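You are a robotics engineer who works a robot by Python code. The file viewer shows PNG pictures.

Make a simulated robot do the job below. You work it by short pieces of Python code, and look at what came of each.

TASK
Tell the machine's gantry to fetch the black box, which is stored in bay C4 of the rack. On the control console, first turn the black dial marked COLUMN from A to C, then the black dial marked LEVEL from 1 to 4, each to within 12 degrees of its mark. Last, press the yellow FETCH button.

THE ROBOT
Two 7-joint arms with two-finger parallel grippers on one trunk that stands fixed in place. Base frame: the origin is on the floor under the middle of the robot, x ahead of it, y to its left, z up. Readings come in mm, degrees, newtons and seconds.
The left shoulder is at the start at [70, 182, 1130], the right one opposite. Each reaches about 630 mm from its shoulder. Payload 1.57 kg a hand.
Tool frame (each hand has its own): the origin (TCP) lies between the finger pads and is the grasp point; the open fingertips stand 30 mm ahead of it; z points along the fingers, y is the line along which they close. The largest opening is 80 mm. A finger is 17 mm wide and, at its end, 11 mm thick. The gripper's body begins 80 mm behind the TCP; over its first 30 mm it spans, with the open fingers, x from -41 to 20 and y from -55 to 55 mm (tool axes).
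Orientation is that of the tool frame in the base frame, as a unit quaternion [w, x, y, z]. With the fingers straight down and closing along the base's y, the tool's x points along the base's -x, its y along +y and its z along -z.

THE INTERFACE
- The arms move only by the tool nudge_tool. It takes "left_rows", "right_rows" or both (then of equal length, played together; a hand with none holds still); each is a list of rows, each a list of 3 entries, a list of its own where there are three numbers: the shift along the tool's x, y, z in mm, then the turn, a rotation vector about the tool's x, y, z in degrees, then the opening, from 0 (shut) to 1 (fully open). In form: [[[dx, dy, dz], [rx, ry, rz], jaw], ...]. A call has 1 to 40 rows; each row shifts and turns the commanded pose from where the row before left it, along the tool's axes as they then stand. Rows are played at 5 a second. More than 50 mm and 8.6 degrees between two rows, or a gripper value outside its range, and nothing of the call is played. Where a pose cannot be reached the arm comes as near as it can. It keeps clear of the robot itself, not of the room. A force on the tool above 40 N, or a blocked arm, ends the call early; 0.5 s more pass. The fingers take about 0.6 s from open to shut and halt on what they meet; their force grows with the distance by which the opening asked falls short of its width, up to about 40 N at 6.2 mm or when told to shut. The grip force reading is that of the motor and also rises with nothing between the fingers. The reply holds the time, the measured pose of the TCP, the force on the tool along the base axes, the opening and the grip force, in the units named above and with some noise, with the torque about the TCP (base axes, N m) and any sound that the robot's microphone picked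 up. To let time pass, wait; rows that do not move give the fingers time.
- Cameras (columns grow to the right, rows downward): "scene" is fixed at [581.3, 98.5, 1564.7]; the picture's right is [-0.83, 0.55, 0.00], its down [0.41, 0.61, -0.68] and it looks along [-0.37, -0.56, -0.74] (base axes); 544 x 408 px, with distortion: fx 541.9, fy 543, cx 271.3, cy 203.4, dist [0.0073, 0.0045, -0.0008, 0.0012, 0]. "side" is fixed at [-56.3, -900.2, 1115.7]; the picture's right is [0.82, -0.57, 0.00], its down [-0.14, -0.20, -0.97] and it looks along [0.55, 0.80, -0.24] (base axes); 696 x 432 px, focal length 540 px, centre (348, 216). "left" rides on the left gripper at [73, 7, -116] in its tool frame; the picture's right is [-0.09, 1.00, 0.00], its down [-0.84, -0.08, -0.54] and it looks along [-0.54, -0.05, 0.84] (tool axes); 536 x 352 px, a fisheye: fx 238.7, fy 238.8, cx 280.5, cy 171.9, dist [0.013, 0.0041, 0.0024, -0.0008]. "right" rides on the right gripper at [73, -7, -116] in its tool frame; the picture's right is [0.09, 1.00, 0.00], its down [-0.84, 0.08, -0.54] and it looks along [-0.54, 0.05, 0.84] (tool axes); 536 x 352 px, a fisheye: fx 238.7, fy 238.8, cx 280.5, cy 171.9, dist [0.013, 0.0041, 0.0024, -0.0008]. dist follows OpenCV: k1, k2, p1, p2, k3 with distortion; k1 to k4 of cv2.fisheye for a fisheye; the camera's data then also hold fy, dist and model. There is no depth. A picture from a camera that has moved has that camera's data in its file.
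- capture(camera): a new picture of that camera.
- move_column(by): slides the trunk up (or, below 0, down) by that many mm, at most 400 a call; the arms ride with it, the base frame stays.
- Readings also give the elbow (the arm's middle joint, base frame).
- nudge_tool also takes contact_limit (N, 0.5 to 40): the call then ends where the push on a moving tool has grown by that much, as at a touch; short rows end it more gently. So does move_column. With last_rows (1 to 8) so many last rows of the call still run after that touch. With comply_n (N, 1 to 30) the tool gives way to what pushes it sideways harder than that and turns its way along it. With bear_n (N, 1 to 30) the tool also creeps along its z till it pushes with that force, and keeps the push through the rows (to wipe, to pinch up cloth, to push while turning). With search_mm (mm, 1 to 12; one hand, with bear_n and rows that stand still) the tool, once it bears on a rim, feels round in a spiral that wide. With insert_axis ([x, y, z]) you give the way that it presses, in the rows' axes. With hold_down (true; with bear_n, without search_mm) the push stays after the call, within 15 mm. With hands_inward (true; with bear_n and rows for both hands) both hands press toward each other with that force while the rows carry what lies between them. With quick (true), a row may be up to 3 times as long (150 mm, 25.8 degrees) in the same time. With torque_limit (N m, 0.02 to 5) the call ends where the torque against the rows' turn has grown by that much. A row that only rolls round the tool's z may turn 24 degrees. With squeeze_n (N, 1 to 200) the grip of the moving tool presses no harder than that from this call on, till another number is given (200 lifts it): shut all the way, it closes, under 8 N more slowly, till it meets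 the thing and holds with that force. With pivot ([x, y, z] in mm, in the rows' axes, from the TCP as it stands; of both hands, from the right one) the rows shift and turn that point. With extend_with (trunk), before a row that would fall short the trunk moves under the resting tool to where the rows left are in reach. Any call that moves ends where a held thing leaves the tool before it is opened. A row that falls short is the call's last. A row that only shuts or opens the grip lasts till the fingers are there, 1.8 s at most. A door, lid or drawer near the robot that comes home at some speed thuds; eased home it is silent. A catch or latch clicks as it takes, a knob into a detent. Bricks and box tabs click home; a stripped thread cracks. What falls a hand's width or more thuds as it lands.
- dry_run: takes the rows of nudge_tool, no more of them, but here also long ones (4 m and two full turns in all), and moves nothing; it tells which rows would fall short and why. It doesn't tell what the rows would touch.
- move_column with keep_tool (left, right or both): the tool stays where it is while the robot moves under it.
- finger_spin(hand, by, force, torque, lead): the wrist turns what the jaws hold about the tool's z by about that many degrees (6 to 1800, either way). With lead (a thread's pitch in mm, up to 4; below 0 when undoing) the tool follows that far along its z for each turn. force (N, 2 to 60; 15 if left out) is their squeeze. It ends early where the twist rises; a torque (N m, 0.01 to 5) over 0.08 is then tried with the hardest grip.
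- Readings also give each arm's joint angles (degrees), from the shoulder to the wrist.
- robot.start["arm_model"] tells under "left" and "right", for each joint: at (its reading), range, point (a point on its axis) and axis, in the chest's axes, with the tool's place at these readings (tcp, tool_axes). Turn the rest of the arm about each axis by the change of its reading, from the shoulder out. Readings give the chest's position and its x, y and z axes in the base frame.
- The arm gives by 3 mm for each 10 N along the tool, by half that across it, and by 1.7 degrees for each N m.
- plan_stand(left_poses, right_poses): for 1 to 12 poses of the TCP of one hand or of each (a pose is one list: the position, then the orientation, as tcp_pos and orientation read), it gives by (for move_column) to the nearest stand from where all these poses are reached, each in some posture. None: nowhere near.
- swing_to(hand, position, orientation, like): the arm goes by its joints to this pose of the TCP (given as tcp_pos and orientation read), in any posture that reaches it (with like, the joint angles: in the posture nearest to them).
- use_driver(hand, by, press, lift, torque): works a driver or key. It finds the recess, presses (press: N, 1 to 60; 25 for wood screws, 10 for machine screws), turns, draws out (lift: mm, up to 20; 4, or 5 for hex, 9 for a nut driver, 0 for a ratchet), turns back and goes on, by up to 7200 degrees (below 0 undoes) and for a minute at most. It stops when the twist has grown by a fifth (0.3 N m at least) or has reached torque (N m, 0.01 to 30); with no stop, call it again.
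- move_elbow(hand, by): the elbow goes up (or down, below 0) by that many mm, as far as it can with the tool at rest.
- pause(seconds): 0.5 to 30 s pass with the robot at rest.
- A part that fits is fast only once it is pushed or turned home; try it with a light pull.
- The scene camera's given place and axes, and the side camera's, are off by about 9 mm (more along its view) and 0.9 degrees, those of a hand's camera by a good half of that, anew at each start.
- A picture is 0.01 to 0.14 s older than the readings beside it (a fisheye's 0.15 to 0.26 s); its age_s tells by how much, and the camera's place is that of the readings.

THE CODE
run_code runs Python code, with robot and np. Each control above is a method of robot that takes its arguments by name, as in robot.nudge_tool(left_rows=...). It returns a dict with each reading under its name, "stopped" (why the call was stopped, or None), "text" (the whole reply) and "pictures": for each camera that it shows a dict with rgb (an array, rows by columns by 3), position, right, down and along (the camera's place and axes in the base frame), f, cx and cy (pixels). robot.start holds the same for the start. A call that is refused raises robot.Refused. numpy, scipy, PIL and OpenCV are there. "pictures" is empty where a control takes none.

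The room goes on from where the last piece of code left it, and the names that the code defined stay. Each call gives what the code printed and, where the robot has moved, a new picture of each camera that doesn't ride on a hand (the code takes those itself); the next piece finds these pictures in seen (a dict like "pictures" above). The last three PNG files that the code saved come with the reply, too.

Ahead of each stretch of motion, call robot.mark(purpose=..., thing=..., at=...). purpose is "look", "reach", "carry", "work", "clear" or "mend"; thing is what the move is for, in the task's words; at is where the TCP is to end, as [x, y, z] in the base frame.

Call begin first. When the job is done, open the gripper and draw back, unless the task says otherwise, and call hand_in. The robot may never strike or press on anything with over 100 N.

Request:
begin()

```text
The code runs in /workdir/runs/start0.
time_s: 0.0
left_tcp_pos: [327.3, -32.7, 1084.0]
left_orientation: [-0.001, -0.001, 1.0, 0.001]
left_ft_force: [0.2, 1.3, 1.5]
left_ft_torque: [0.02, 0.0, -0.03]
left_opening: 80.3
left_finger_force: 0.1
left_joint angles: [109.6, -4.2, -69.9, 69.2, 103.0, -113.5, 79.6]
left_elbow: [269.2, 145.4, 1210.6]
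right_tcp_pos: [282.7, -329.0, 1063.4]
right_orientation: [-0.001, -0.001, 1.0, 0.001]
right_ft_force: [-0.8, -1.1, -0.3]
right_ft_torque: [0.02, -0.03, 0.0]
right_opening: 80.0
right_finger_force: 0.1
right_joint angles: [1.7, 115.4, 16.3, 104.4, 119.4, -99.6, 20.1]
right_elbow: [89.2, -378.1, 1230.1]
trunk travel left (down, up): [-767.0, 173.0]
chest position: [2.7, -0.9, 1129.3]
chest axes: [[1.0, 0.0, -0.0021], [0.0, 1.0, 0.002], [0.0021, -0.002, 1.0]]
at 0 s; pictures: scene, side
```

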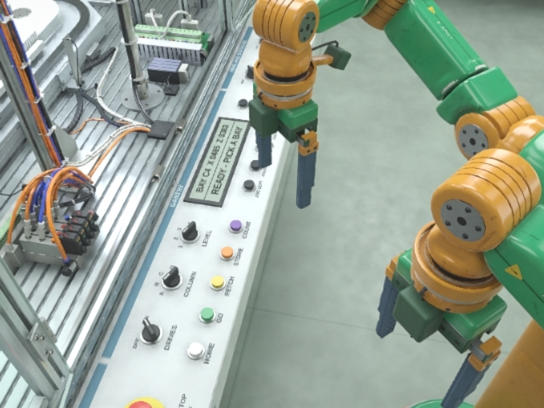

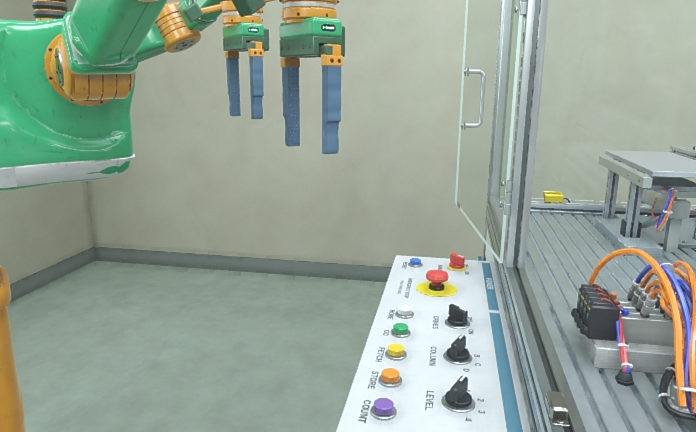

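```python
from PIL import Image
import cv2, json
print(robot.start.keys())
print(robot.start['arm_model'])
P={}
for c in ['scene','side','left','right']:
    r=robot.capture(camera=c)
    p=r['pictures'][c]; P[c]=p
    print(c,{k:v for k,v in p.items() if k!='rgb'})
    Image.fromarray(p['rgb']).save(f'{c}0.png')
def crop(p,box,s,name):
    im=Image.fromarray(p['rgb']).crop(box)
    im=im.resize((im.width*s,im.height*s),Image.BICUBIC); im.save(name)
crop(P['scene'],(120,200,270,380),6,'a.png')
crop(P['side'],(340,280,510,432),6,'b.png')
im=Image.fromarray(np.vstack([P['left']['rgb'],P['right']['rgb']])); im.resize((im.width*2,im.height*2),Image.BICUBIC).save('c.png')
```

```text
dict_keys(['stopped', 'text', 'time_s', 'left_tcp_pos', 'left_orientation', 'left_ft_force', 'left_ft_torque', 'left_opening', 'left_finger_force', 'left_joint angles', 'left_elbow', 'right_tcp_pos', 'right_orientation', 'right_ft_force', 'right_ft_torque', 'right_opening', 'right_finger_force', 'right_joint angles', 'right_elbow', 'trunk travel left (down, up)', 'chest position', 'chest axes', 'pictures', 'arm_model'])
{'left': {'at': [109.65, -4.18, -69.92, 69.22, 103.0, -113.51, 79.65], 'range': [[-66.0, 170.0], [-23.0, 147.0], [-147.0, 147.0], [2.0, 144.0], [-164.0, 164.0], [-115.0, 115.0], [-172.0, 172.0]], 'point': [[67.6, 132.0, -0.3], [67.6, 184.2, -0.4], [129.1, 179.5, 21.7], [268.5, 147.5, 80.0], [300.2, 95.3, 110.6], [322.7, -28.2, 165.7], [322.9, -28.3, 110.7]], 'axis': [[0.0, -1.0, 0.002], [-0.3382, 0.0018, 0.9411], [-0.9386, 0.0722, -0.3375], [0.2941, -0.3442, -0.8917], [-0.1642, 0.9008, -0.4019], [-0.9836, -0.1805, -0.0025], [-0.0031, 0.0028, 1.0]], 'slides': [False, False, False, False, False, False, False], 'tcp': [323.4, -28.8, -44.3], 'tool_axes': [[-1.0, -0.0007, -0.0031], [-0.0007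, 1.0, -0.0028], [0.0031, -0.0028, -1.0]]}, 'right': {'at': [1.74, 115.38, 16.31, 104.37, 119.43, -99.6, 20.13], 'range': [[-66.0, 170.0], [-23.0, 147.0], [-147.0, 147.0], [2.0, 144.0], [-164.0, 164.0], [-115.0, 115.0], [-172.0, 172.0]], 'point': [[67.6, -127.6, 0.2], [67.6, -179.8, 0.3], [66.7, -239.0, 28.5], [85.9, -374.3, 100.6], [150.5, -371.1, 122.4], [277.3, -324.4, 145.6], [277.4, -324.5, 90.6]], 'axis': [[0.0, -1.0, 0.002], [-0.9995, -0.0001, -0.0325], [-0.0139, -0.9027, 0.4301], [-0.3089, 0.413, 0.8568], [0.9247, 0.3412, 0.1689], [0.3456, -0.9384, 0.0035], [0.0032, -0.0025, -1.0]], 'slides': [False, False, False, False, False, False, False], 'tcp': [277.9, -324.9, -64.4], 'tool_axes': [[-1.0, -0.0015, -0.0032], [-0.0015, 1.0, -0.0025], [0.0032, -0.0025, -1.0]]}}
scene {'position': array([ 581.3,   98.5, 1564.7]), 'right': array([-0.8342,  0.5514,  0.    ]), 'down': array([ 0.4057,  0.6137, -0.6773]), 'along': array([-0.3735, -0.565 , -0.7357]), 'f': 541.9, 'cx': 271.3, 'cy': 203.4, 'fy': 543.0, 'dist': array([ 0.0073,  0.0045, -0.0008,  0.0012,  0.    ]), 'model': 'radial', 'age_s': 0.049}
side {'position': array([ -56.3, -900.2, 1115.7]), 'right': array([ 0.8239, -0.5667,  0.    ]), 'down': array([-0.1378, -0.2004, -0.97  ]), 'along': array([ 0.5497,  0.7992, -0.2432]), 'f': 540.1, 'cx': 348.0, 'cy': 216.0, 'age_s': 0.027}
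left {'position': array([ 255.4,  -25.8, 1200.2]), 'right': array([ 9.250e-02,  9.957e-01, -4.000e-04]), 'down': array([ 0.8374, -0.0777,  0.5411]), 'along': array([ 0.5387, -0.0504, -0.8409]), 'f': 238.7, 'cx': 280.5, 'cy': 171.9, 'fy': 238.8, 'dist': array([ 0.013 ,  0.0041,  0.0024, -0.0008]), 'model': 'fisheye', 'age_s': 0.225}
right {'position': array([ 208.5, -335.1, 1180.6]), 'right': array([-0.0933,  0.9956,  0.0014]), 'down': array([0.8378, 0.0778, 0.5404]), 'along': array([ 0.538 ,  0.0516, -0.8414]), 'f': 238.7, 'cx': 280.5, 'cy': 171.9, 'fy': 238.8, 'dist': array([ 0.013 ,  0.0041,  0.0024, -0.0008]), 'model': 'fisheye', 'age_s': 0.171}
at 0 s; pictures: a.png, b.png, c.png
```

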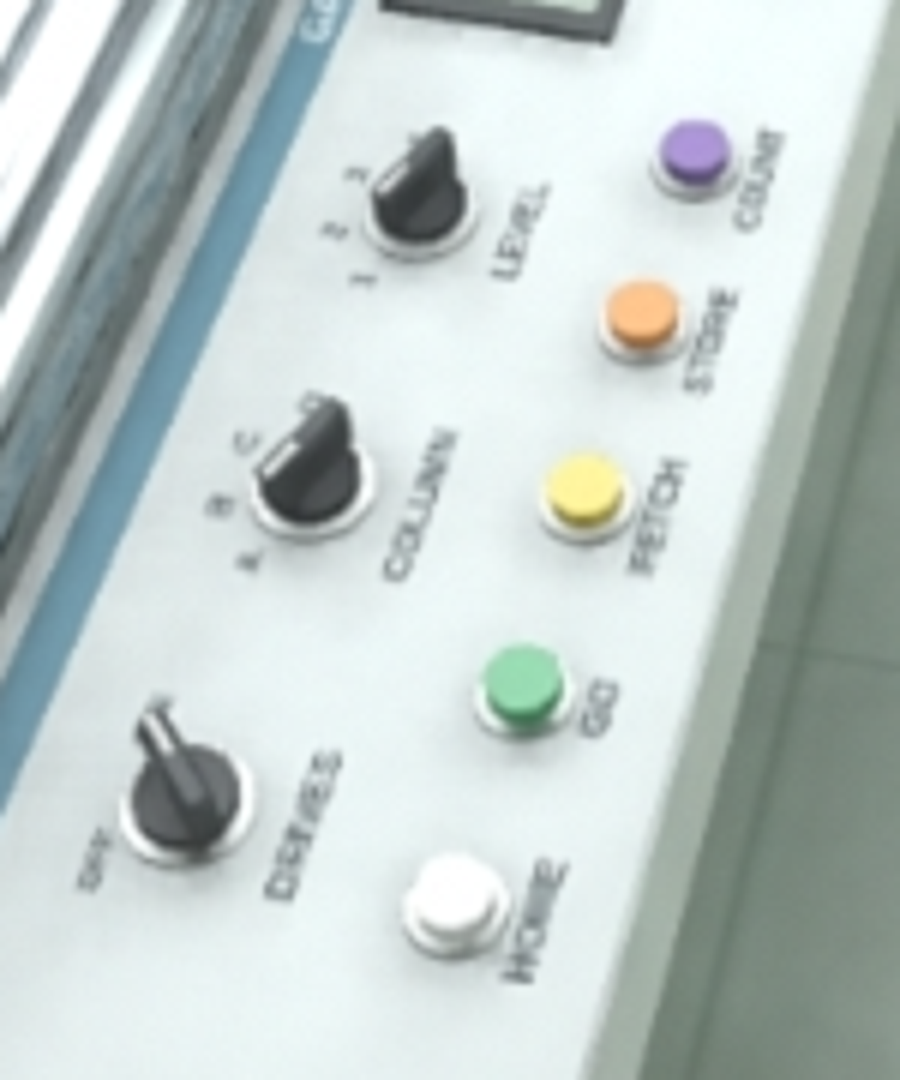

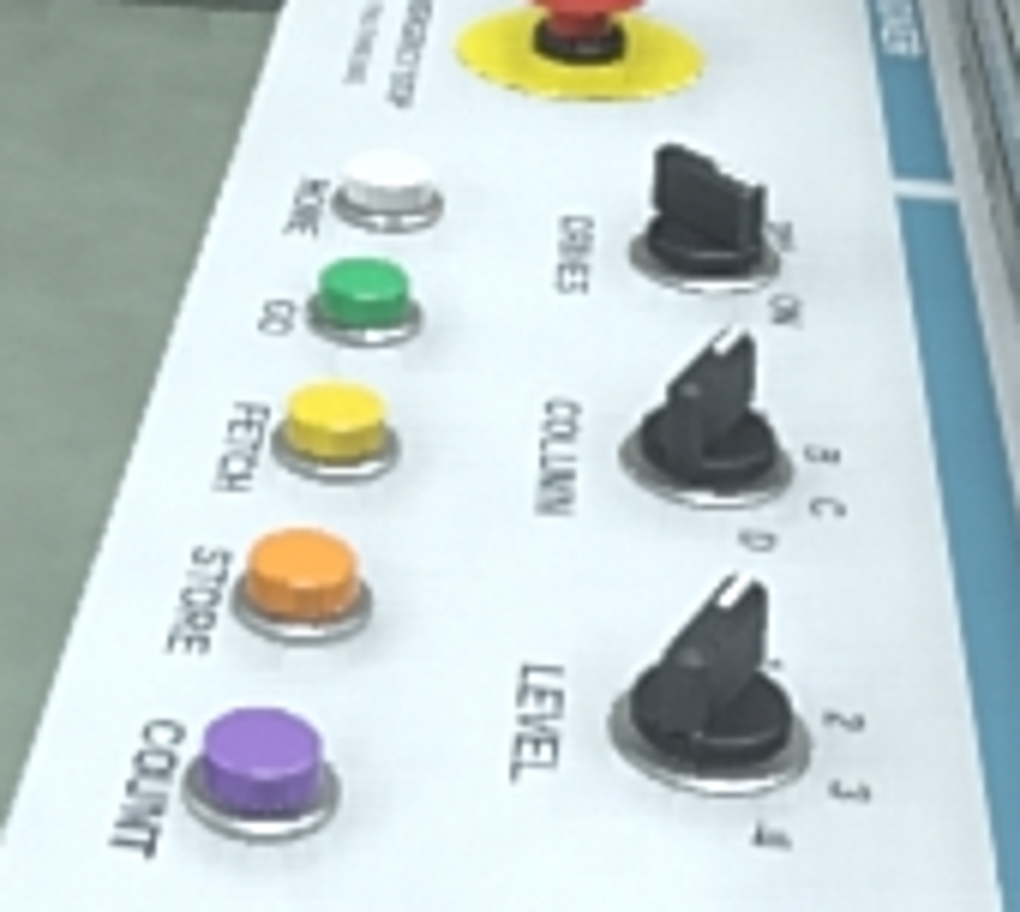

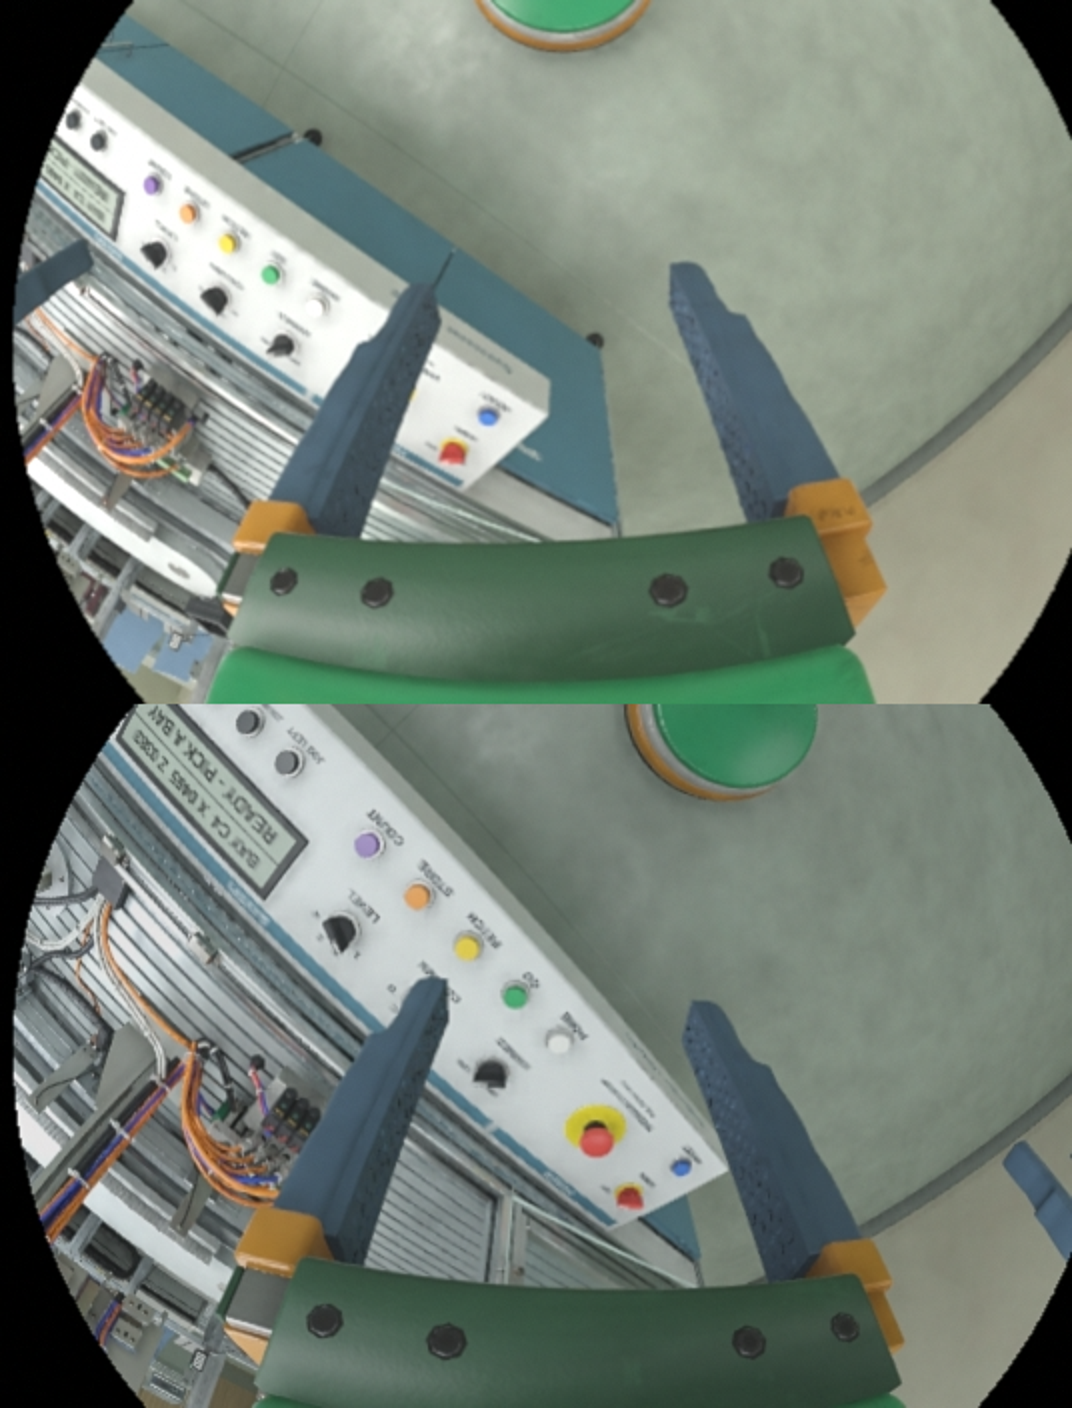

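```python
def Kof(p): return np.array([[p['f'],0,p['cx']],[0,p.get('fy',p['f']),p['cy']],[0,0,1.]])
def Rof(p): return np.array([p['right'],p['down'],p['along']]).T
def ray(p,uv):
    uv=np.array(uv,float).reshape(1,1,2); K=Kof(p)
    if p.get('model')=='fisheye': n=cv2.fisheye.undistortPoints(uv,K,np.array(p['dist'],float))[0,0]
    elif 'dist' in p: n=cv2.undistortPoints(uv,K,np.array(p['dist'],float))[0,0]
    else: n=((uv[0,0]-[p['cx'],p['cy']])/p['f'])
    d=Rof(p)@np.array([n[0],n[1],1]); return np.array(p['position'],float),d/np.linalg.norm(d)
def proj(p,X):
    X=np.atleast_2d(np.array(X,float)); c=(X-p['position'])@Rof(p); K=Kof(p)
    if p.get('model')=='fisheye': return cv2.fisheye.projectPoints(c.reshape(-1,1,3),np.zeros(3),np.zeros(3),K,np.array(p['dist'],float))[0].reshape(-1,2)
    return cv2.projectPoints(c.reshape(-1,1,3),np.zeros(3),np.zeros(3),K,np.array(p.get('dist',np.zeros(5)),float))[0].reshape(-1,2)
def tri(obs):
    A=np.zeros((3,3));b=np.zeros(3);rs=[ray(p,uv) for p,uv in obs]
    for o,d in rs:
        M=np.eye(3)-np.outer(d,d);A+=M;b+=M@o
    X=np.linalg.solve(A,b)
    return X,[round(float(np.linalg.norm(np.cross(X-o,d))),1) for o,d in rs]
crop(P['right'],(150,50,300,210),6,'a.png')
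crop(P['left'],(50,70,180,200),7,'b.png')
```

```text
at 0 s; pictures: a.png, b.png
```

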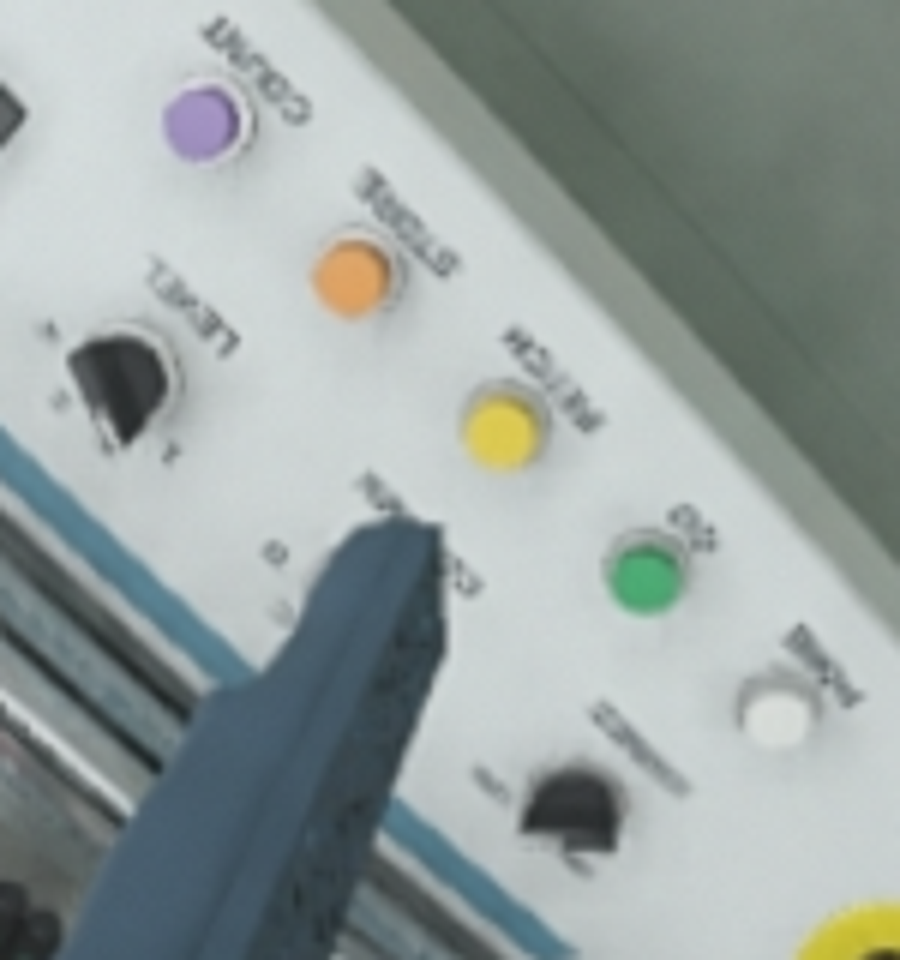

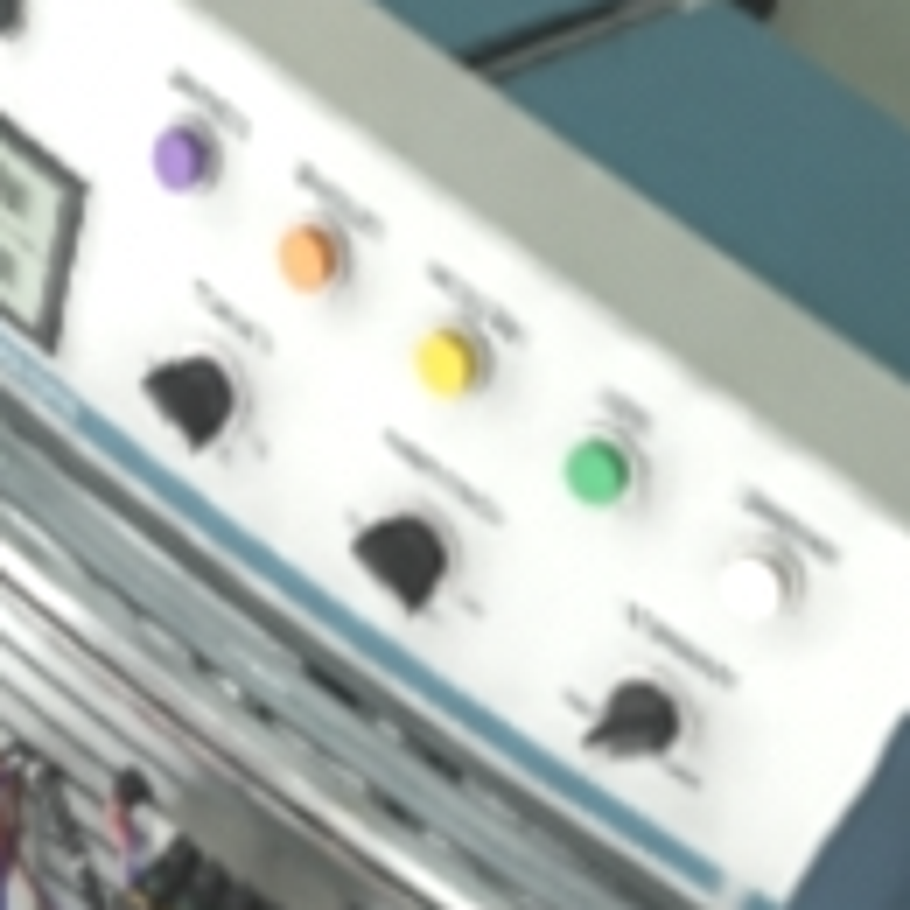

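```python
B={'scene':(120,200,6),'side':(340,280,6),'right':(150,50,6),'left':(50,70,7)}
def U(c,x,y):
    a,b,s=B[c]; return (a+(x+.5)/s-.5,b+(y+.5)/s-.5)
O={
'purple':dict(scene=(695,146),side=(262,738),right=(200,123),left=(176,158)),
'orange':dict(scene=(642,310),side=(303,556),right=(351,279),left=(303,259)),
'yellow':dict(scene=(585,484),side=(337,405),right=(502,434),left=(442,364)),
'green':dict(scene=(523,678),side=(364,277),right=(645,580),left=(594,472)),
'white':dict(scene=(455,888),side=(388,170),right=(777,720),left=(752,587)),
'lev_ring':dict(scene=(419,213),side=(710,735),right=(130,372)),
'col_ring':dict(scene=(312,489),side=(706,461)),
'drv_ring':dict(scene=(188,808),side=(705,257)),
'2':dict(scene=(335,231),side=(843,720)),
'3':dict(scene=(357,175),side=(848,792),right=(60,402)),
'4':dict(side=(772,836),right=(47,330)),
'1':dict(scene=(362,280),right=(171,455)),
'B':dict(scene=(219,506),side=(822,456)),
'C':dict(scene=(246,441),side=(827,508),right=(280,610)),
'D':dict(scene=(312,402),side=(757,541),right=(275,552)),
'lev_tip':dict(scene=(377,192),side=(750,575),right=(120,447)),
'col_tip':dict(scene=(262,474),side=(742,329)),
'lev_tail':dict(scene=(443,130),side=(683,662),right=(75,358)),
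'col_tail':dict(scene=(335,402),side=(682,392)),
}
for k,v in O.items():
    X,e=tri([(P[c],U(c,*uv)) for c,uv in v.items()]); print(k,X.round(1),e)
from scipy.optimize import least_squares
from scipy.spatial.transform import Rotation as Rot
def adj(p,d):
    q=dict(p); R=Rot.from_rotvec(np.radians(d[3:])).as_matrix()
    q['position']=p['position']+d[:3]
    for k in('right','down','along'): q[k]=R@p[k]
    return q
cams=['scene','side','right','left']; names=list(O)
X0=np.array([tri([(P[c],U(c,*uv)) for c,uv in O[k].items()])[0] for k in names])
def res(z):
    r=[];C={}
    for i,c in enumerate(cams):
        d=z[6*i:6*i+6]; C[c]=adj(P[c],d); s=1 if i<2 else .6
        r+=list(d[:3]/(5.5*s))+list(d[3:]/(.55*s))
    X=z[24:].reshape(-1,3)
    for k,x in zip(names,X):
        for c,uv in O[k].items(): r+=list((proj(C[c],x)[0]-U(c,*uv))/(.8 if 't' in k[3:] and '_' in k else .4))
    return np.array(r)
s=least_squares(res,np.r_[np.zeros(24),X0.ravel()])
print(s.cost,s.x[:24].reshape(4,6).round(2))
XX=dict(zip(names,s.x[24:].reshape(-1,3)))
for k in names: print(k,XX[k].round(1))
PC={c:adj(P[c],s.x[6*i:6*i+6]) for i,c in enumerate(cams)}
```

```text
purple [ 270.2 -496.2  778.7] [2.2, 2.1, 3.4, 2.0]
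orange [ 316.5 -450.6  778.4] [1.1, 2.4, 3.6, 1.0]
yellow [ 362.3 -405.   778.7] [0.9, 2.5, 4.0, 1.2]
green [ 408.  -359.3  778.4] [0.4, 2.2, 4.0, 1.7]
white [ 454.2 -313.9  778.9] [1.2, 3.2, 5.0, 2.0]
lev_ring [ 351.8 -529.4  768.3] [1.1, 3.6, 3.2]
col_ring [ 425.1 -454.9  766.6] [1.6, 1.6]
drv_ring [ 500.3 -380.3  765.6] [1.1, 1.1]
2 [ 375.3 -539.2  766.1] [1.6, 1.6]
3 [ 361.3 -555.4  767.7] [0.8, 4.5, 4.7]
4 [ 338.3 -557.6  767.6] [3.3, 3.3]
1 [ 380.4 -514.7  773.3] [1.6, 1.6]
B [ 450.2 -465.6  764.9] [1.7, 1.7]
C [ 435.1 -482.5  766.9] [0.2, 3.8, 4.0]
D [ 412.9 -483.3  767.2] [0.8, 3.9, 4.0]
lev_tip [ 366.6 -523.4  794.1] [1.3, 3.7, 3.6]
col_tip [ 439.6 -449.9  791.8] [1.6, 1.6]
lev_tail [ 337.6 -535.8  792.6] [1.3, 4.5, 4.5]
col_tail [ 410.1 -461.7  790.5] [2.1, 2.1]
10.391962225713229 [[-2.49 -4.82 -3.56  0.06 -0.41 -0.29]
 [-0.55 -2.82  3.82 -0.12 -0.26  0.04]
 [-0.03 -0.13 -2.77  0.11  0.17  0.  ]
 [ 1.13  2.88  2.67 -0.1  -0.    0.14]]
purple [ 271.8 -495.2  779.4]
orange [ 318.  -449.7  779.2]
yellow [ 363.9 -404.4  779.4]
green [ 409.6 -358.7  779.4]
white [ 455.6 -313.5  779.7]
lev_ring [ 353.  -528.5  768.4]
col_ring [ 427.9 -454.2  768.9]
drv_ring [ 502.7 -380.3  768.8]
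2 [ 378.4 -538.2  767.6]
3 [ 362.3 -554.5  767.5]
4 [ 339.2 -557.   768.4]
1 [ 380.3 -515.7  768.5]
B [ 452.8 -465.   767.4]
C [ 435.9 -481.9  767.6]
D [ 413.7 -482.8  767.7]
lev_tip [ 367.7 -522.5  794.3]
col_tip [ 442.3 -449.1  794.3]
lev_tail [ 338.5 -534.7  792.4]
col_tail [ 412.8 -460.6  792.7]
at 0 s; pictures: none, as the robot has not moved
```

```python
def avg(c,n=8):
    ps=[robot.capture(camera=c)['pictures'][c] for _ in range(n)]
    p=dict(ps[0]); p['rgb']=np.mean([q['rgb'] for q in ps],0).round().astype(np.uint8)
    for k in('position','right','down','along'): p[k]=np.mean([q[k] for q in ps],0)
    return p
A0={c:avg(c) for c in ['scene','side','right']}
def crop(p,box,s,name,gamma=1):
    a=(255*(p['rgb']/255.)**gamma).astype(np.uint8)
    im=Image.fromarray(a).crop(box)
    im=im.resize((im.width*s,im.height*s),Image.LANCZOS); im.save(name); return im
crop(A0['side'],(425,295,495,425),9,'a.png',.6)
crop(A0['scene'],(130,212,215,352),8,'b.png',.6)
crop(A0['side'],(380,0,696,432),3,'c.png')
def Rz(a): return Rot.from_euler('z',a,degrees=True).as_matrix()
Rdown=np.diag([-1.,1,-1])
def quat(R):
    q=Rot.from_matrix(R).as_quat(); return [float(q[3]),*map(float,q[:3])]
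def Rq(q): return Rot.from_quat([*q[1:],q[0]]).as_matrix()
def Rtool(ptr,lean,side=0):
    # ptr: heading of pointer; lean: fingers point forward along the pointer; side: fingers point to pointer's left
    return Rz(ptr)@Rot.from_euler('x',side,degrees=True).as_matrix()@Rot.from_euler('y',-lean,degrees=True).as_matrix()@Rdown
col=np.array([427.7,-454.6,781]); lev=np.array([353.1,-528.6,781])
sh=np.array([70.3,-180.7])
for nm,c,angs in(('col',col,[22,-23,-68]),('lev',lev,[22,-23,-68,-113])):
    for lean in (0,10,15,20,25,30):
        poses=[];ds=[]
        for a in angs:
            R=Rtool(a,lean); t=c-30*R[:,2]; poses.append([*map(float,t),*quat(R)]); ds.append(round(np.linalg.norm((t-210*R[:,2])[:2]-sh)))
        r=robot.plan_stand(right_poses=poses); print(nm,lean,ds,r['text'])
```

```text
col 0 [450, 450, 450] by: None
col 10 [431, 410, 415] by: None
col 15 [422, 390, 398] by: None
col 20 [415, 371, 382] by: None
col 25 [408, 353, 367] by: None
col 30 [403, 335, 352] by: None
lev 0 [448, 448, 448, 448] by: None
lev 10 [438, 412, 409, 430] by: None
lev 15 [434, 395, 389, 423] by: None
lev 20 [431, 378, 371, 416] by: None
lev 25 [430, 362, 353, 411] by: None
lev 30 [429, 347, 336, 406] by: None
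at 0 s; pictures: scene, side, a.png, b.png, c.png
```

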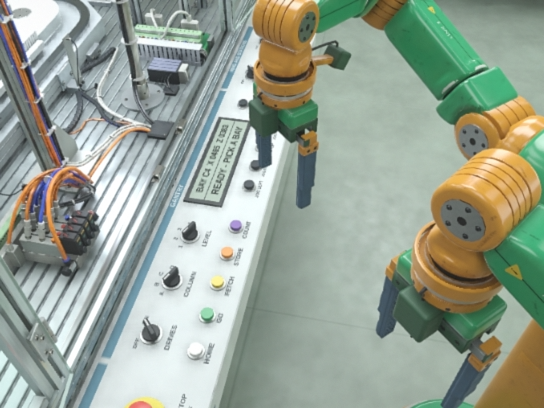

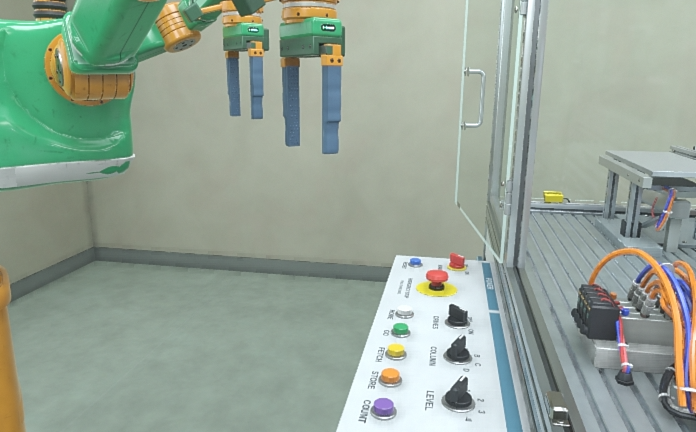

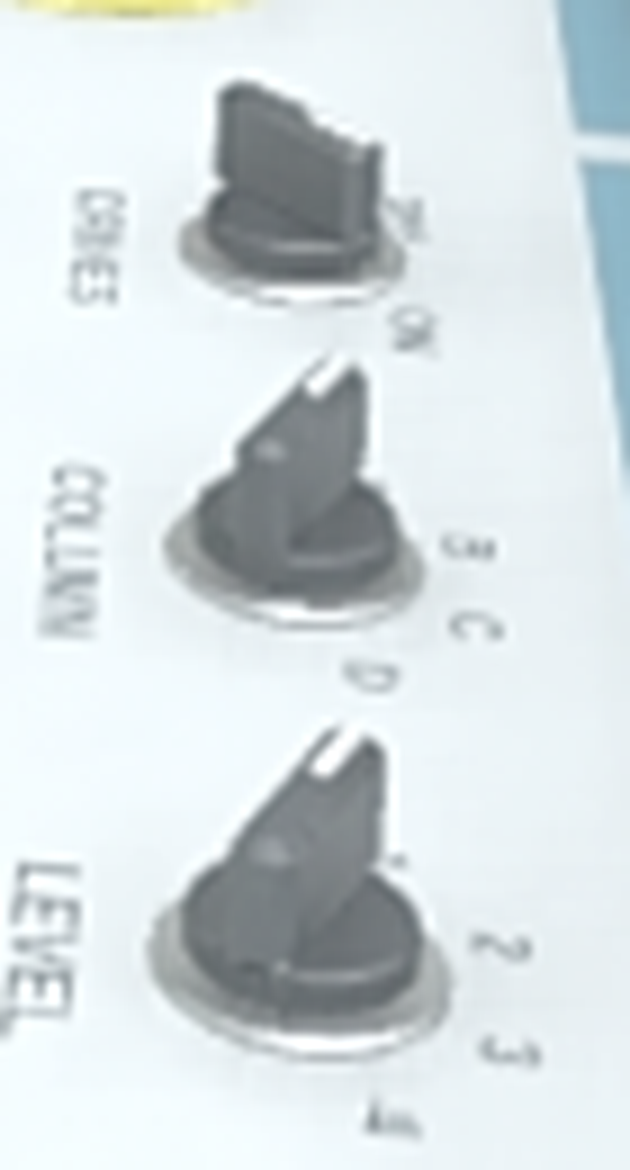

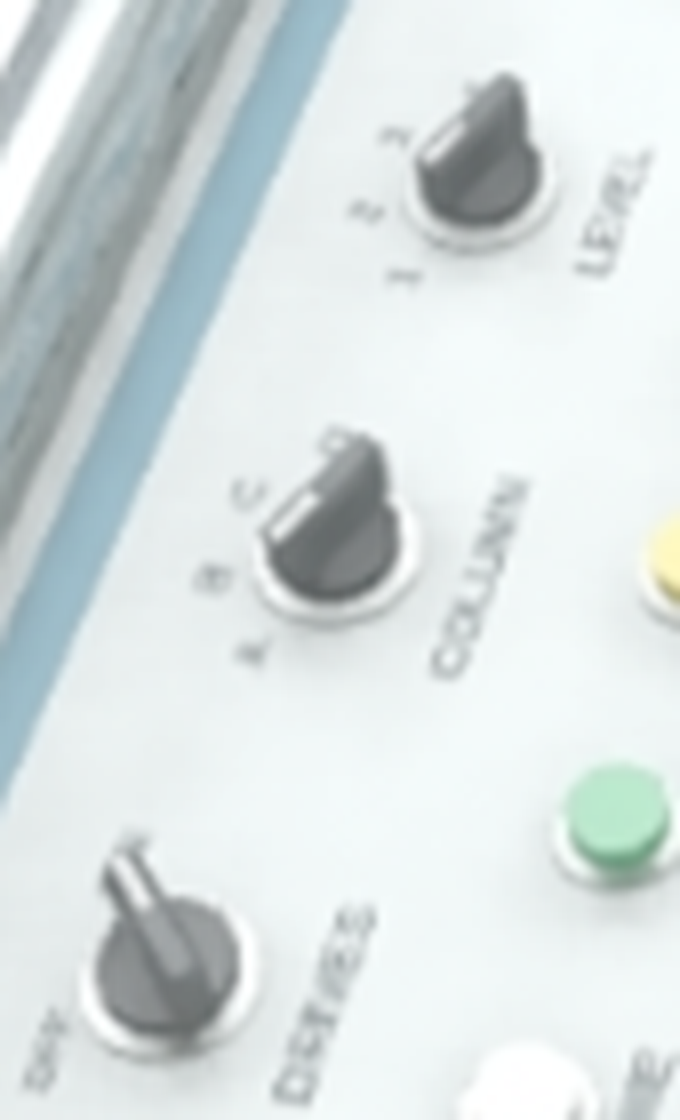

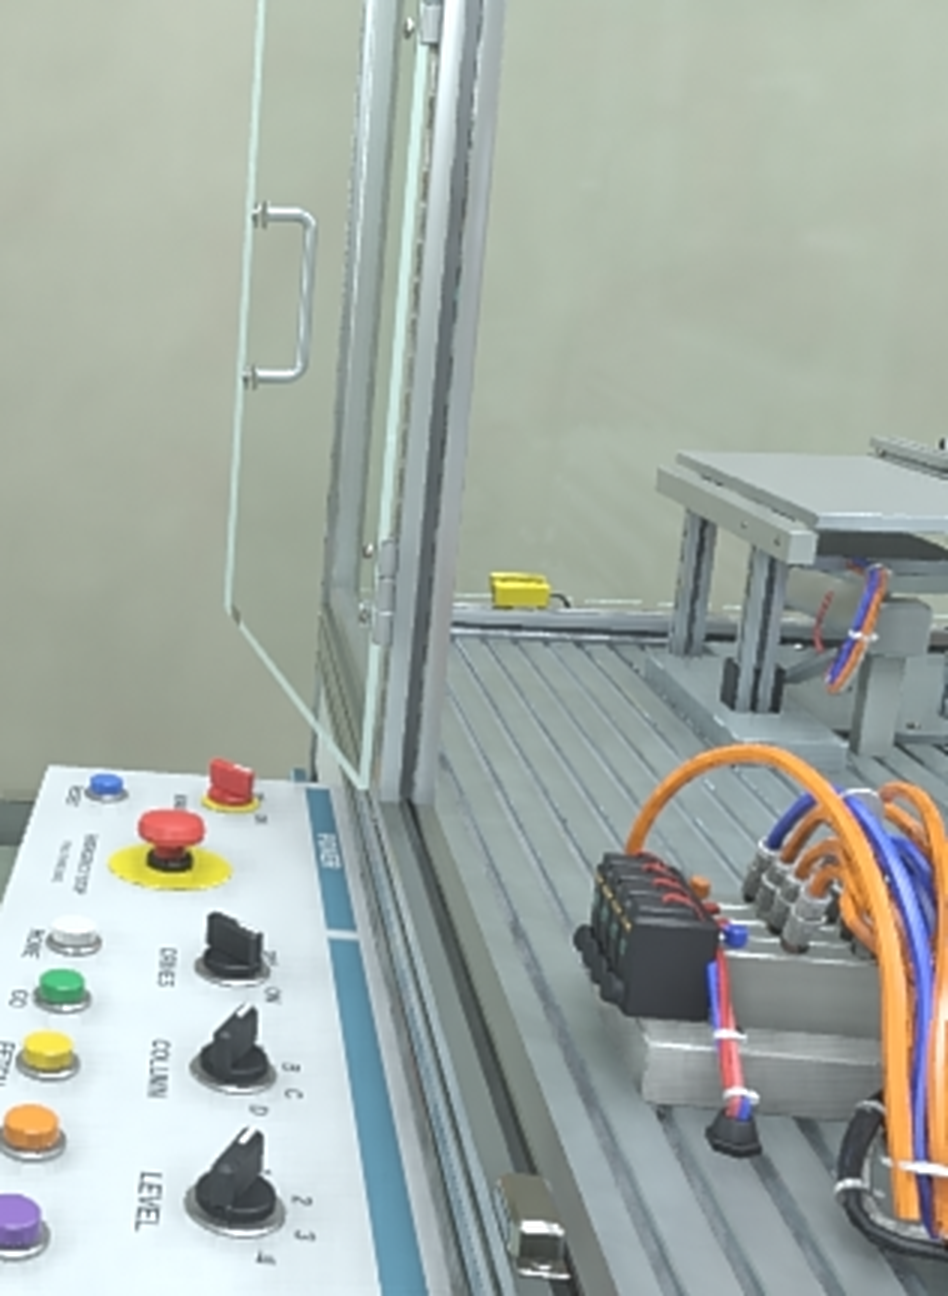

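```python
def Rlean(ptr,head,lean):
    # tool leaned so that fingers point along heading 'head'; y axis kept square to the bar
    ax=np.array([np.sin(np.radians(head)),-np.cos(np.radians(head)),0])
    z=Rot.from_rotvec(ax*np.radians(lean)).apply([0,0,-1.])
    b=np.array([np.cos(np.radians(ptr)),np.sin(np.radians(ptr)),0])
    y=np.cross(z,-b); y/=np.linalg.norm(y); x=np.cross(y,z)
    return np.array([x,y,z]).T
fet=np.array([363.9,-404.4,779.4])
for nm,c in(('col',col),('lev',lev),('fet',fet)):
    head=np.degrees(np.arctan2(*(c[:2]-sh)[::-1]))
    for lean in (0,5,10,15,20,25,30,40):
        out=[]
        for a in (22,-45,-113):
            R=Rlean(a,head,lean); t=c-30*R[:,2]
            out.append(robot.plan_stand(right_poses=[[*map(float,t),*quat(R)]])['text'])
        print(nm,lean,round(np.linalg.norm((t-210*R[:,2])[:2]-sh)),out)
st=robot.start
def row(p0,R0,p1,R1,j):
    return [[float(v) for v in R0.T@(p1-p0)],[float(v) for v in np.degrees(Rot.from_matrix(R0.T@R1).as_rotvec())],float(j)]
p0=np.array(st['right_tcp_pos']);R0=Rq(st['right_orientation'])
for lean in (0,10,15,20):
    R=Rlean(22,-37,lean); t=col-30*R[:,2]
    print(lean,robot.dry_run(right_rows=[row(p0,R0,t,R,.4)])['text'])
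    print(lean,'+115',robot.dry_run(right_rows=[row(p0,R0,t+[0,0,115],R,.4)])['text'])
```

```text
col 0 450 ['by: None', 'by: None', 'by: None']
col 5 429 ['by: None', 'by: None', 'by: None']
col 10 409 ['by: None', 'by: None', 'by: None']
col 15 388 ['by: -100.0', 'by: -100.0', 'by: -100.0']
col 20 368 ['by: -100.0', 'by: -100.0', 'by: -100.0']
col 25 349 ['by: -100.0', 'by: -100.0', 'by: -100.0']
col 30 330 ['by: -100.0', 'by: -100.0', 'by: -100.0']
col 40 296 ['by: 0.0', 'by: 0.0', 'by: 0.0']
lev 0 448 ['by: None', 'by: None', 'by: None']
lev 5 427 ['by: None', 'by: None', 'by: None']
lev 10 407 ['by: None', 'by: None', 'by: None']
lev 15 386 ['by: -100.0', 'by: -100.0', 'by: -100.0']
lev 20 366 ['by: -100.0', 'by: -100.0', 'by: -100.0']
lev 25 347 ['by: -100.0', 'by: -100.0', 'by: -100.0']
lev 30 328 ['by: -100.0', 'by: -100.0', 'by: -100.0']
lev 40 294 ['by: 0.0', 'by: 0.0', 'by: 0.0']
fet 0 369 ['by: -100.0', 'by: -100.0', 'by: -100.0']
fet 5 348 ['by: -100.0', 'by: -100.0', 'by: -100.0']
fet 10 327 ['by: -100.0', 'by: -100.0', 'by: -100.0']
fet 15 307 ['by: 0.0', 'by: 0.0', 'by: 0.0']
fet 20 287 ['by: 0.0', 'by: 0.0', 'by: 0.0']
fet 25 268 ['by: 0.0', 'by: 0.0', 'by: 0.0']
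fet 30 249 ['by: 0.0', 'by: 0.0', 'by: 0.0']
fet 40 215 ['by: 0.0', 'by: 0.0', 'by: 0.0']
0 right hand would fall short: row 1 (row 1: joint 1 at its end (1 is at the shoulder); short by 86.0 mm and 6.0 degrees; no clear posture reaches the last pose from here; it does with the tool turned by [-28.0, -11.0, 0.0] degrees about the base axes; with extend_with the robot looks for a place from which the rows are in reach)
0 +115 right hand would fall short: row 1 (row 1: joint 1, 5 at its end (1 is at the shoulder); short by 38.0 mm and 3.0 degrees; no clear posture reaches the last pose from here; it does with the tool turned by [-28.0, -11.0, 0.0] degrees about the base axes; with extend_with the robot looks for a place from which the rows are in reach)
10 right hand would fall short: row 1 (row 1: joint 1 at its end (1 is at the shoulder); short by 54.0 mm and 4.0 degrees; another posture of the arm reaches the last pose; with extend_with the robot looks for a place from which the rows are in reach)
10 +115 every row is in reach
15 right hand would fall short: row 1 (row 1: joint 1 at its end (1 is at the shoulder); short by 41.0 mm and 4.0 degrees; another posture of the arm reaches the last pose; with extend_with the robot looks for a place from which the rows are in reach)
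15 +115 every row is in reach
20 right hand would fall short: row 1 (row 1: joint 1 at its end (1 is at the shoulder); short by 30.0 mm and 3.0 degrees; another posture of the arm reaches the last pose; with extend_with the robot looks for a place from which the rows are in reach)
20 +115 every row is in reach
at 0 s; pictures: scene, side
```

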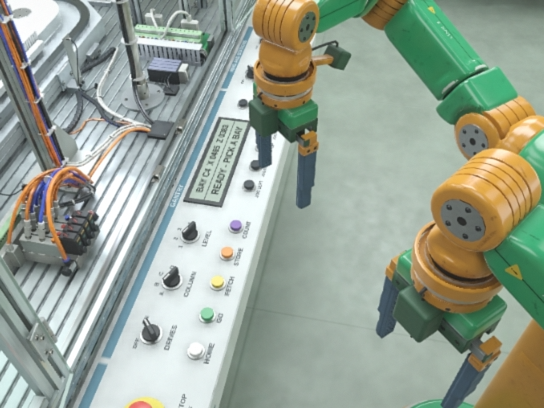

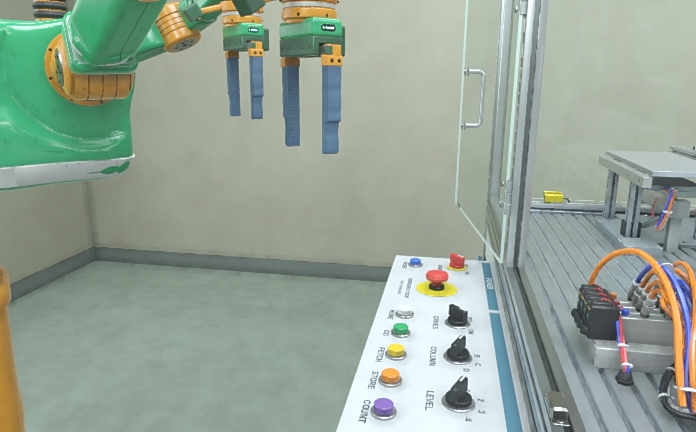

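```python
from scipy.spatial.transform import Slerp
def wd(c,R): return np.linalg.norm((c-240*R[:,2])[:2]-sh)
def Rdial(c,a,lean=13,D=403):
    head=np.degrees(np.arctan2(*(c[:2]-sh)[::-1]))
    # smooth side lean, odd in the angle off the radial
    k=-8.6*np.sin(np.radians(a-head))*abs(np.sin(np.radians(a-head)))
    return Rtool(a,lean,k),k
for nm,c,angs in(('col',col,np.linspace(22,-68,7)),('lev',lev,np.linspace(22,-113,10))):
    print(nm,[(round(a),round(Rdial(c,a)[1],1),round(wd(c,Rdial(c,a)[0]))) for a in angs])
def job(out=0):
    W=[]
    for c,angs in((col,np.linspace(22,-68,7)),(lev,np.linspace(22,-113,10))):
        u=np.r_[c[:2]-sh,0];u/=np.linalg.norm(u); cc=c+out*u
        R=Rdial(c,angs[0])[0]; W.append((cc-65*R[:,2],R))
        for a in angs:
            R=Rdial(c,a)[0]; W.append((cc-30*R[:,2],R))
        W.append((cc-65*R[:,2],R))
    R=Rtool(-68,0); W+= [(fet+[0,0,65],R),(fet+[0,0,24],R),(fet+[-30,30,150],R)]
    return W
for dz in(100,115,130,150,170):
  for out in (0,8):
    p,R=p0,R0; rows=[]
    for t,Rn in job(out):
        t=t+[0,0,dz]; rows.append(row(p,R,t,Rn,.4)); p,R=t,Rn
    print(dz,out,robot.dry_run(right_rows=rows)['text'][:300])
```

```text
col [(22, np.float64(-6.4), 402), (7, np.float64(-4.2), 401), (-8, np.float64(-2.1), 400), (-23, np.float64(-0.5), 398), (-38, np.float64(0.0), 396), (-53, np.float64(0.6), 398), (-68, np.float64(2.2), 400)]
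lev [(22, np.float64(-7.9), 404), (7, np.float64(-6.2), 400), (-8, np.float64(-4.0), 399), (-23, np.float64(-1.9), 397), (-38, np.float64(-0.4), 395), (-53, np.float64(0.0), 394), (-68, np.float64(0.7), 396), (-83, np.float64(2.4), 398), (-98, np.float64(4.6), 399), (-113, np.float64(6.7), 400)]
100 0 every row is in reach
100 8 every row is in reach
115 0 every row is in reach
115 8 every row is in reach
130 0 every row is in reach
130 8 every row is in reach
150 0 every row is in reach
150 8 every row is in reach
170 0 every row is in reach
170 8 every row is in reach
at 0 s; pictures: scene, side
```

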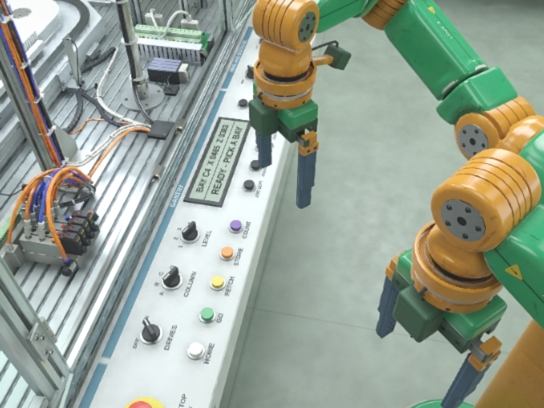

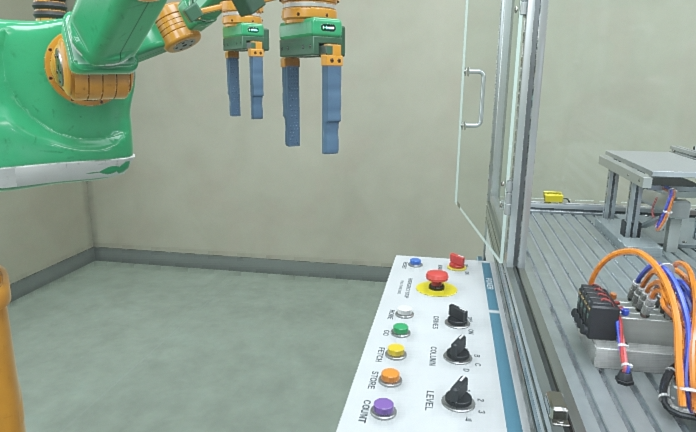

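```python
def state(n=6):
    rs=[robot.capture(camera='right') for _ in range(n)]
    p=np.mean([r['right_tcp_pos'] for r in rs],0)
    R=Rot.from_matrix([Rq(r['right_orientation']) for r in rs]).mean().as_matrix()
    return p,R
def show(r):
    print({k:r[k] for k in r if k.startswith('right') or k in('stopped','time_s','chest position')})
    print([l for l in r['text'].split('\n') if not l.startswith(('left','right','chest','time','trunk'))])
def rows_from(p,R,W):
    rows=[]
    for t,Rn,j in W:
        rows.append(row(p,R,t,Rn,j)); p,R=t,Rn
    return rows
def ease(s): return s*s*(3-2*s)
def bez(Ps,s):
    Ps=[np.array(x,float) for x in Ps]
    while len(Ps)>1: Ps=[(1-s)*a+s*b for a,b in zip(Ps,Ps[1:])]
    return Ps[0]
print(robot.capture(camera='right').keys())
Rg=Rdial(col,22)[0]; hov=col-65*Rg[:,2]
robot.mark(purpose='reach',thing='black dial marked COLUMN',at=[float(v) for v in (col-30*Rg[:,2]).round(0)])
r=robot.move_column(by=-130); show(r)
A1={c:avg(c) for c in ['scene','side','right']}
p,R=np.array(r['right_tcp_pos']),Rq(r['right_orientation']); S1=(p,R)
sl=Slerp([0,1],Rot.from_matrix([R,Rg])); n=10
W=[(bez([p,hov-60*Rg[:,2],hov],ease(i/n)),sl(ease(i/n)).as_matrix(),1-.6*ease(i/n)) for i in range(1,n+1)]
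rows=rows_from(p,R,W)
d=robot.dry_run(right_rows=rows)['text']; print(d)
if r['stopped'] is None and d.startswith('every'):
    r=robot.nudge_tool(right_rows=rows); show(r); print(hov,quat(Rg))
    A2={c:avg(c) for c in ['scene','side','right']}
    crop(A1['right'],(0,0,536,352),2,'a.png'); crop(A2['right'],(0,0,536,352),2,'b.png')
```

```text
dict_keys(['stopped', 'text', 'taken', 'pictures'])
{'stopped': None, 'time_s': 2.2, 'right_tcp_pos': [282.4, -328.3, 934.1], 'right_orientation': [-0.001, -0.001, 1.0, 0.001], 'right_ft_force': [0.4, 0.1, 0.0], 'right_ft_torque': [-0.01, 0.01, 0.0], 'right_opening': 80.0, 'right_finger_force': 0.0, 'right_joint angles': [1.5, 115.3, 16.4, 104.4, 119.4, -99.6, 20.2], 'right_elbow': [88.2, -375.3, 1101.7], 'chest position': [1.0, -1.3, 1001.5]}
[]
every row is in reach
{'stopped': None, 'time_s': 5.2, 'right_tcp_pos': [411.3, -452.9, 842.5], 'right_orientation': [0.123, -0.195, 0.972, -0.032], 'right_ft_force': [0.1, 0.0, 0.6], 'right_ft_torque': [-0.01, -0.01, 0.0], 'right_opening': 33.0, 'right_finger_force': 0.1, 'right_joint angles': [-49.7, 118.7, 31.1, 55.0, 121.3, -69.0, -41.2], 'right_elbow': [168.9, -370.4, 1060.8], "right joints allow a turn about the tool's z of": [230.0, -130.0], 'chest position': [2.6, -1.6, 1000.6]}
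[]
[ 411.50641921 -453.55194552  843.94179472] [0.12150112751682887, -0.19547251774216168, 0.9726037973060434, -0.03270816848349188]
at 5 s; pictures: scene, side, a.png, b.png
```

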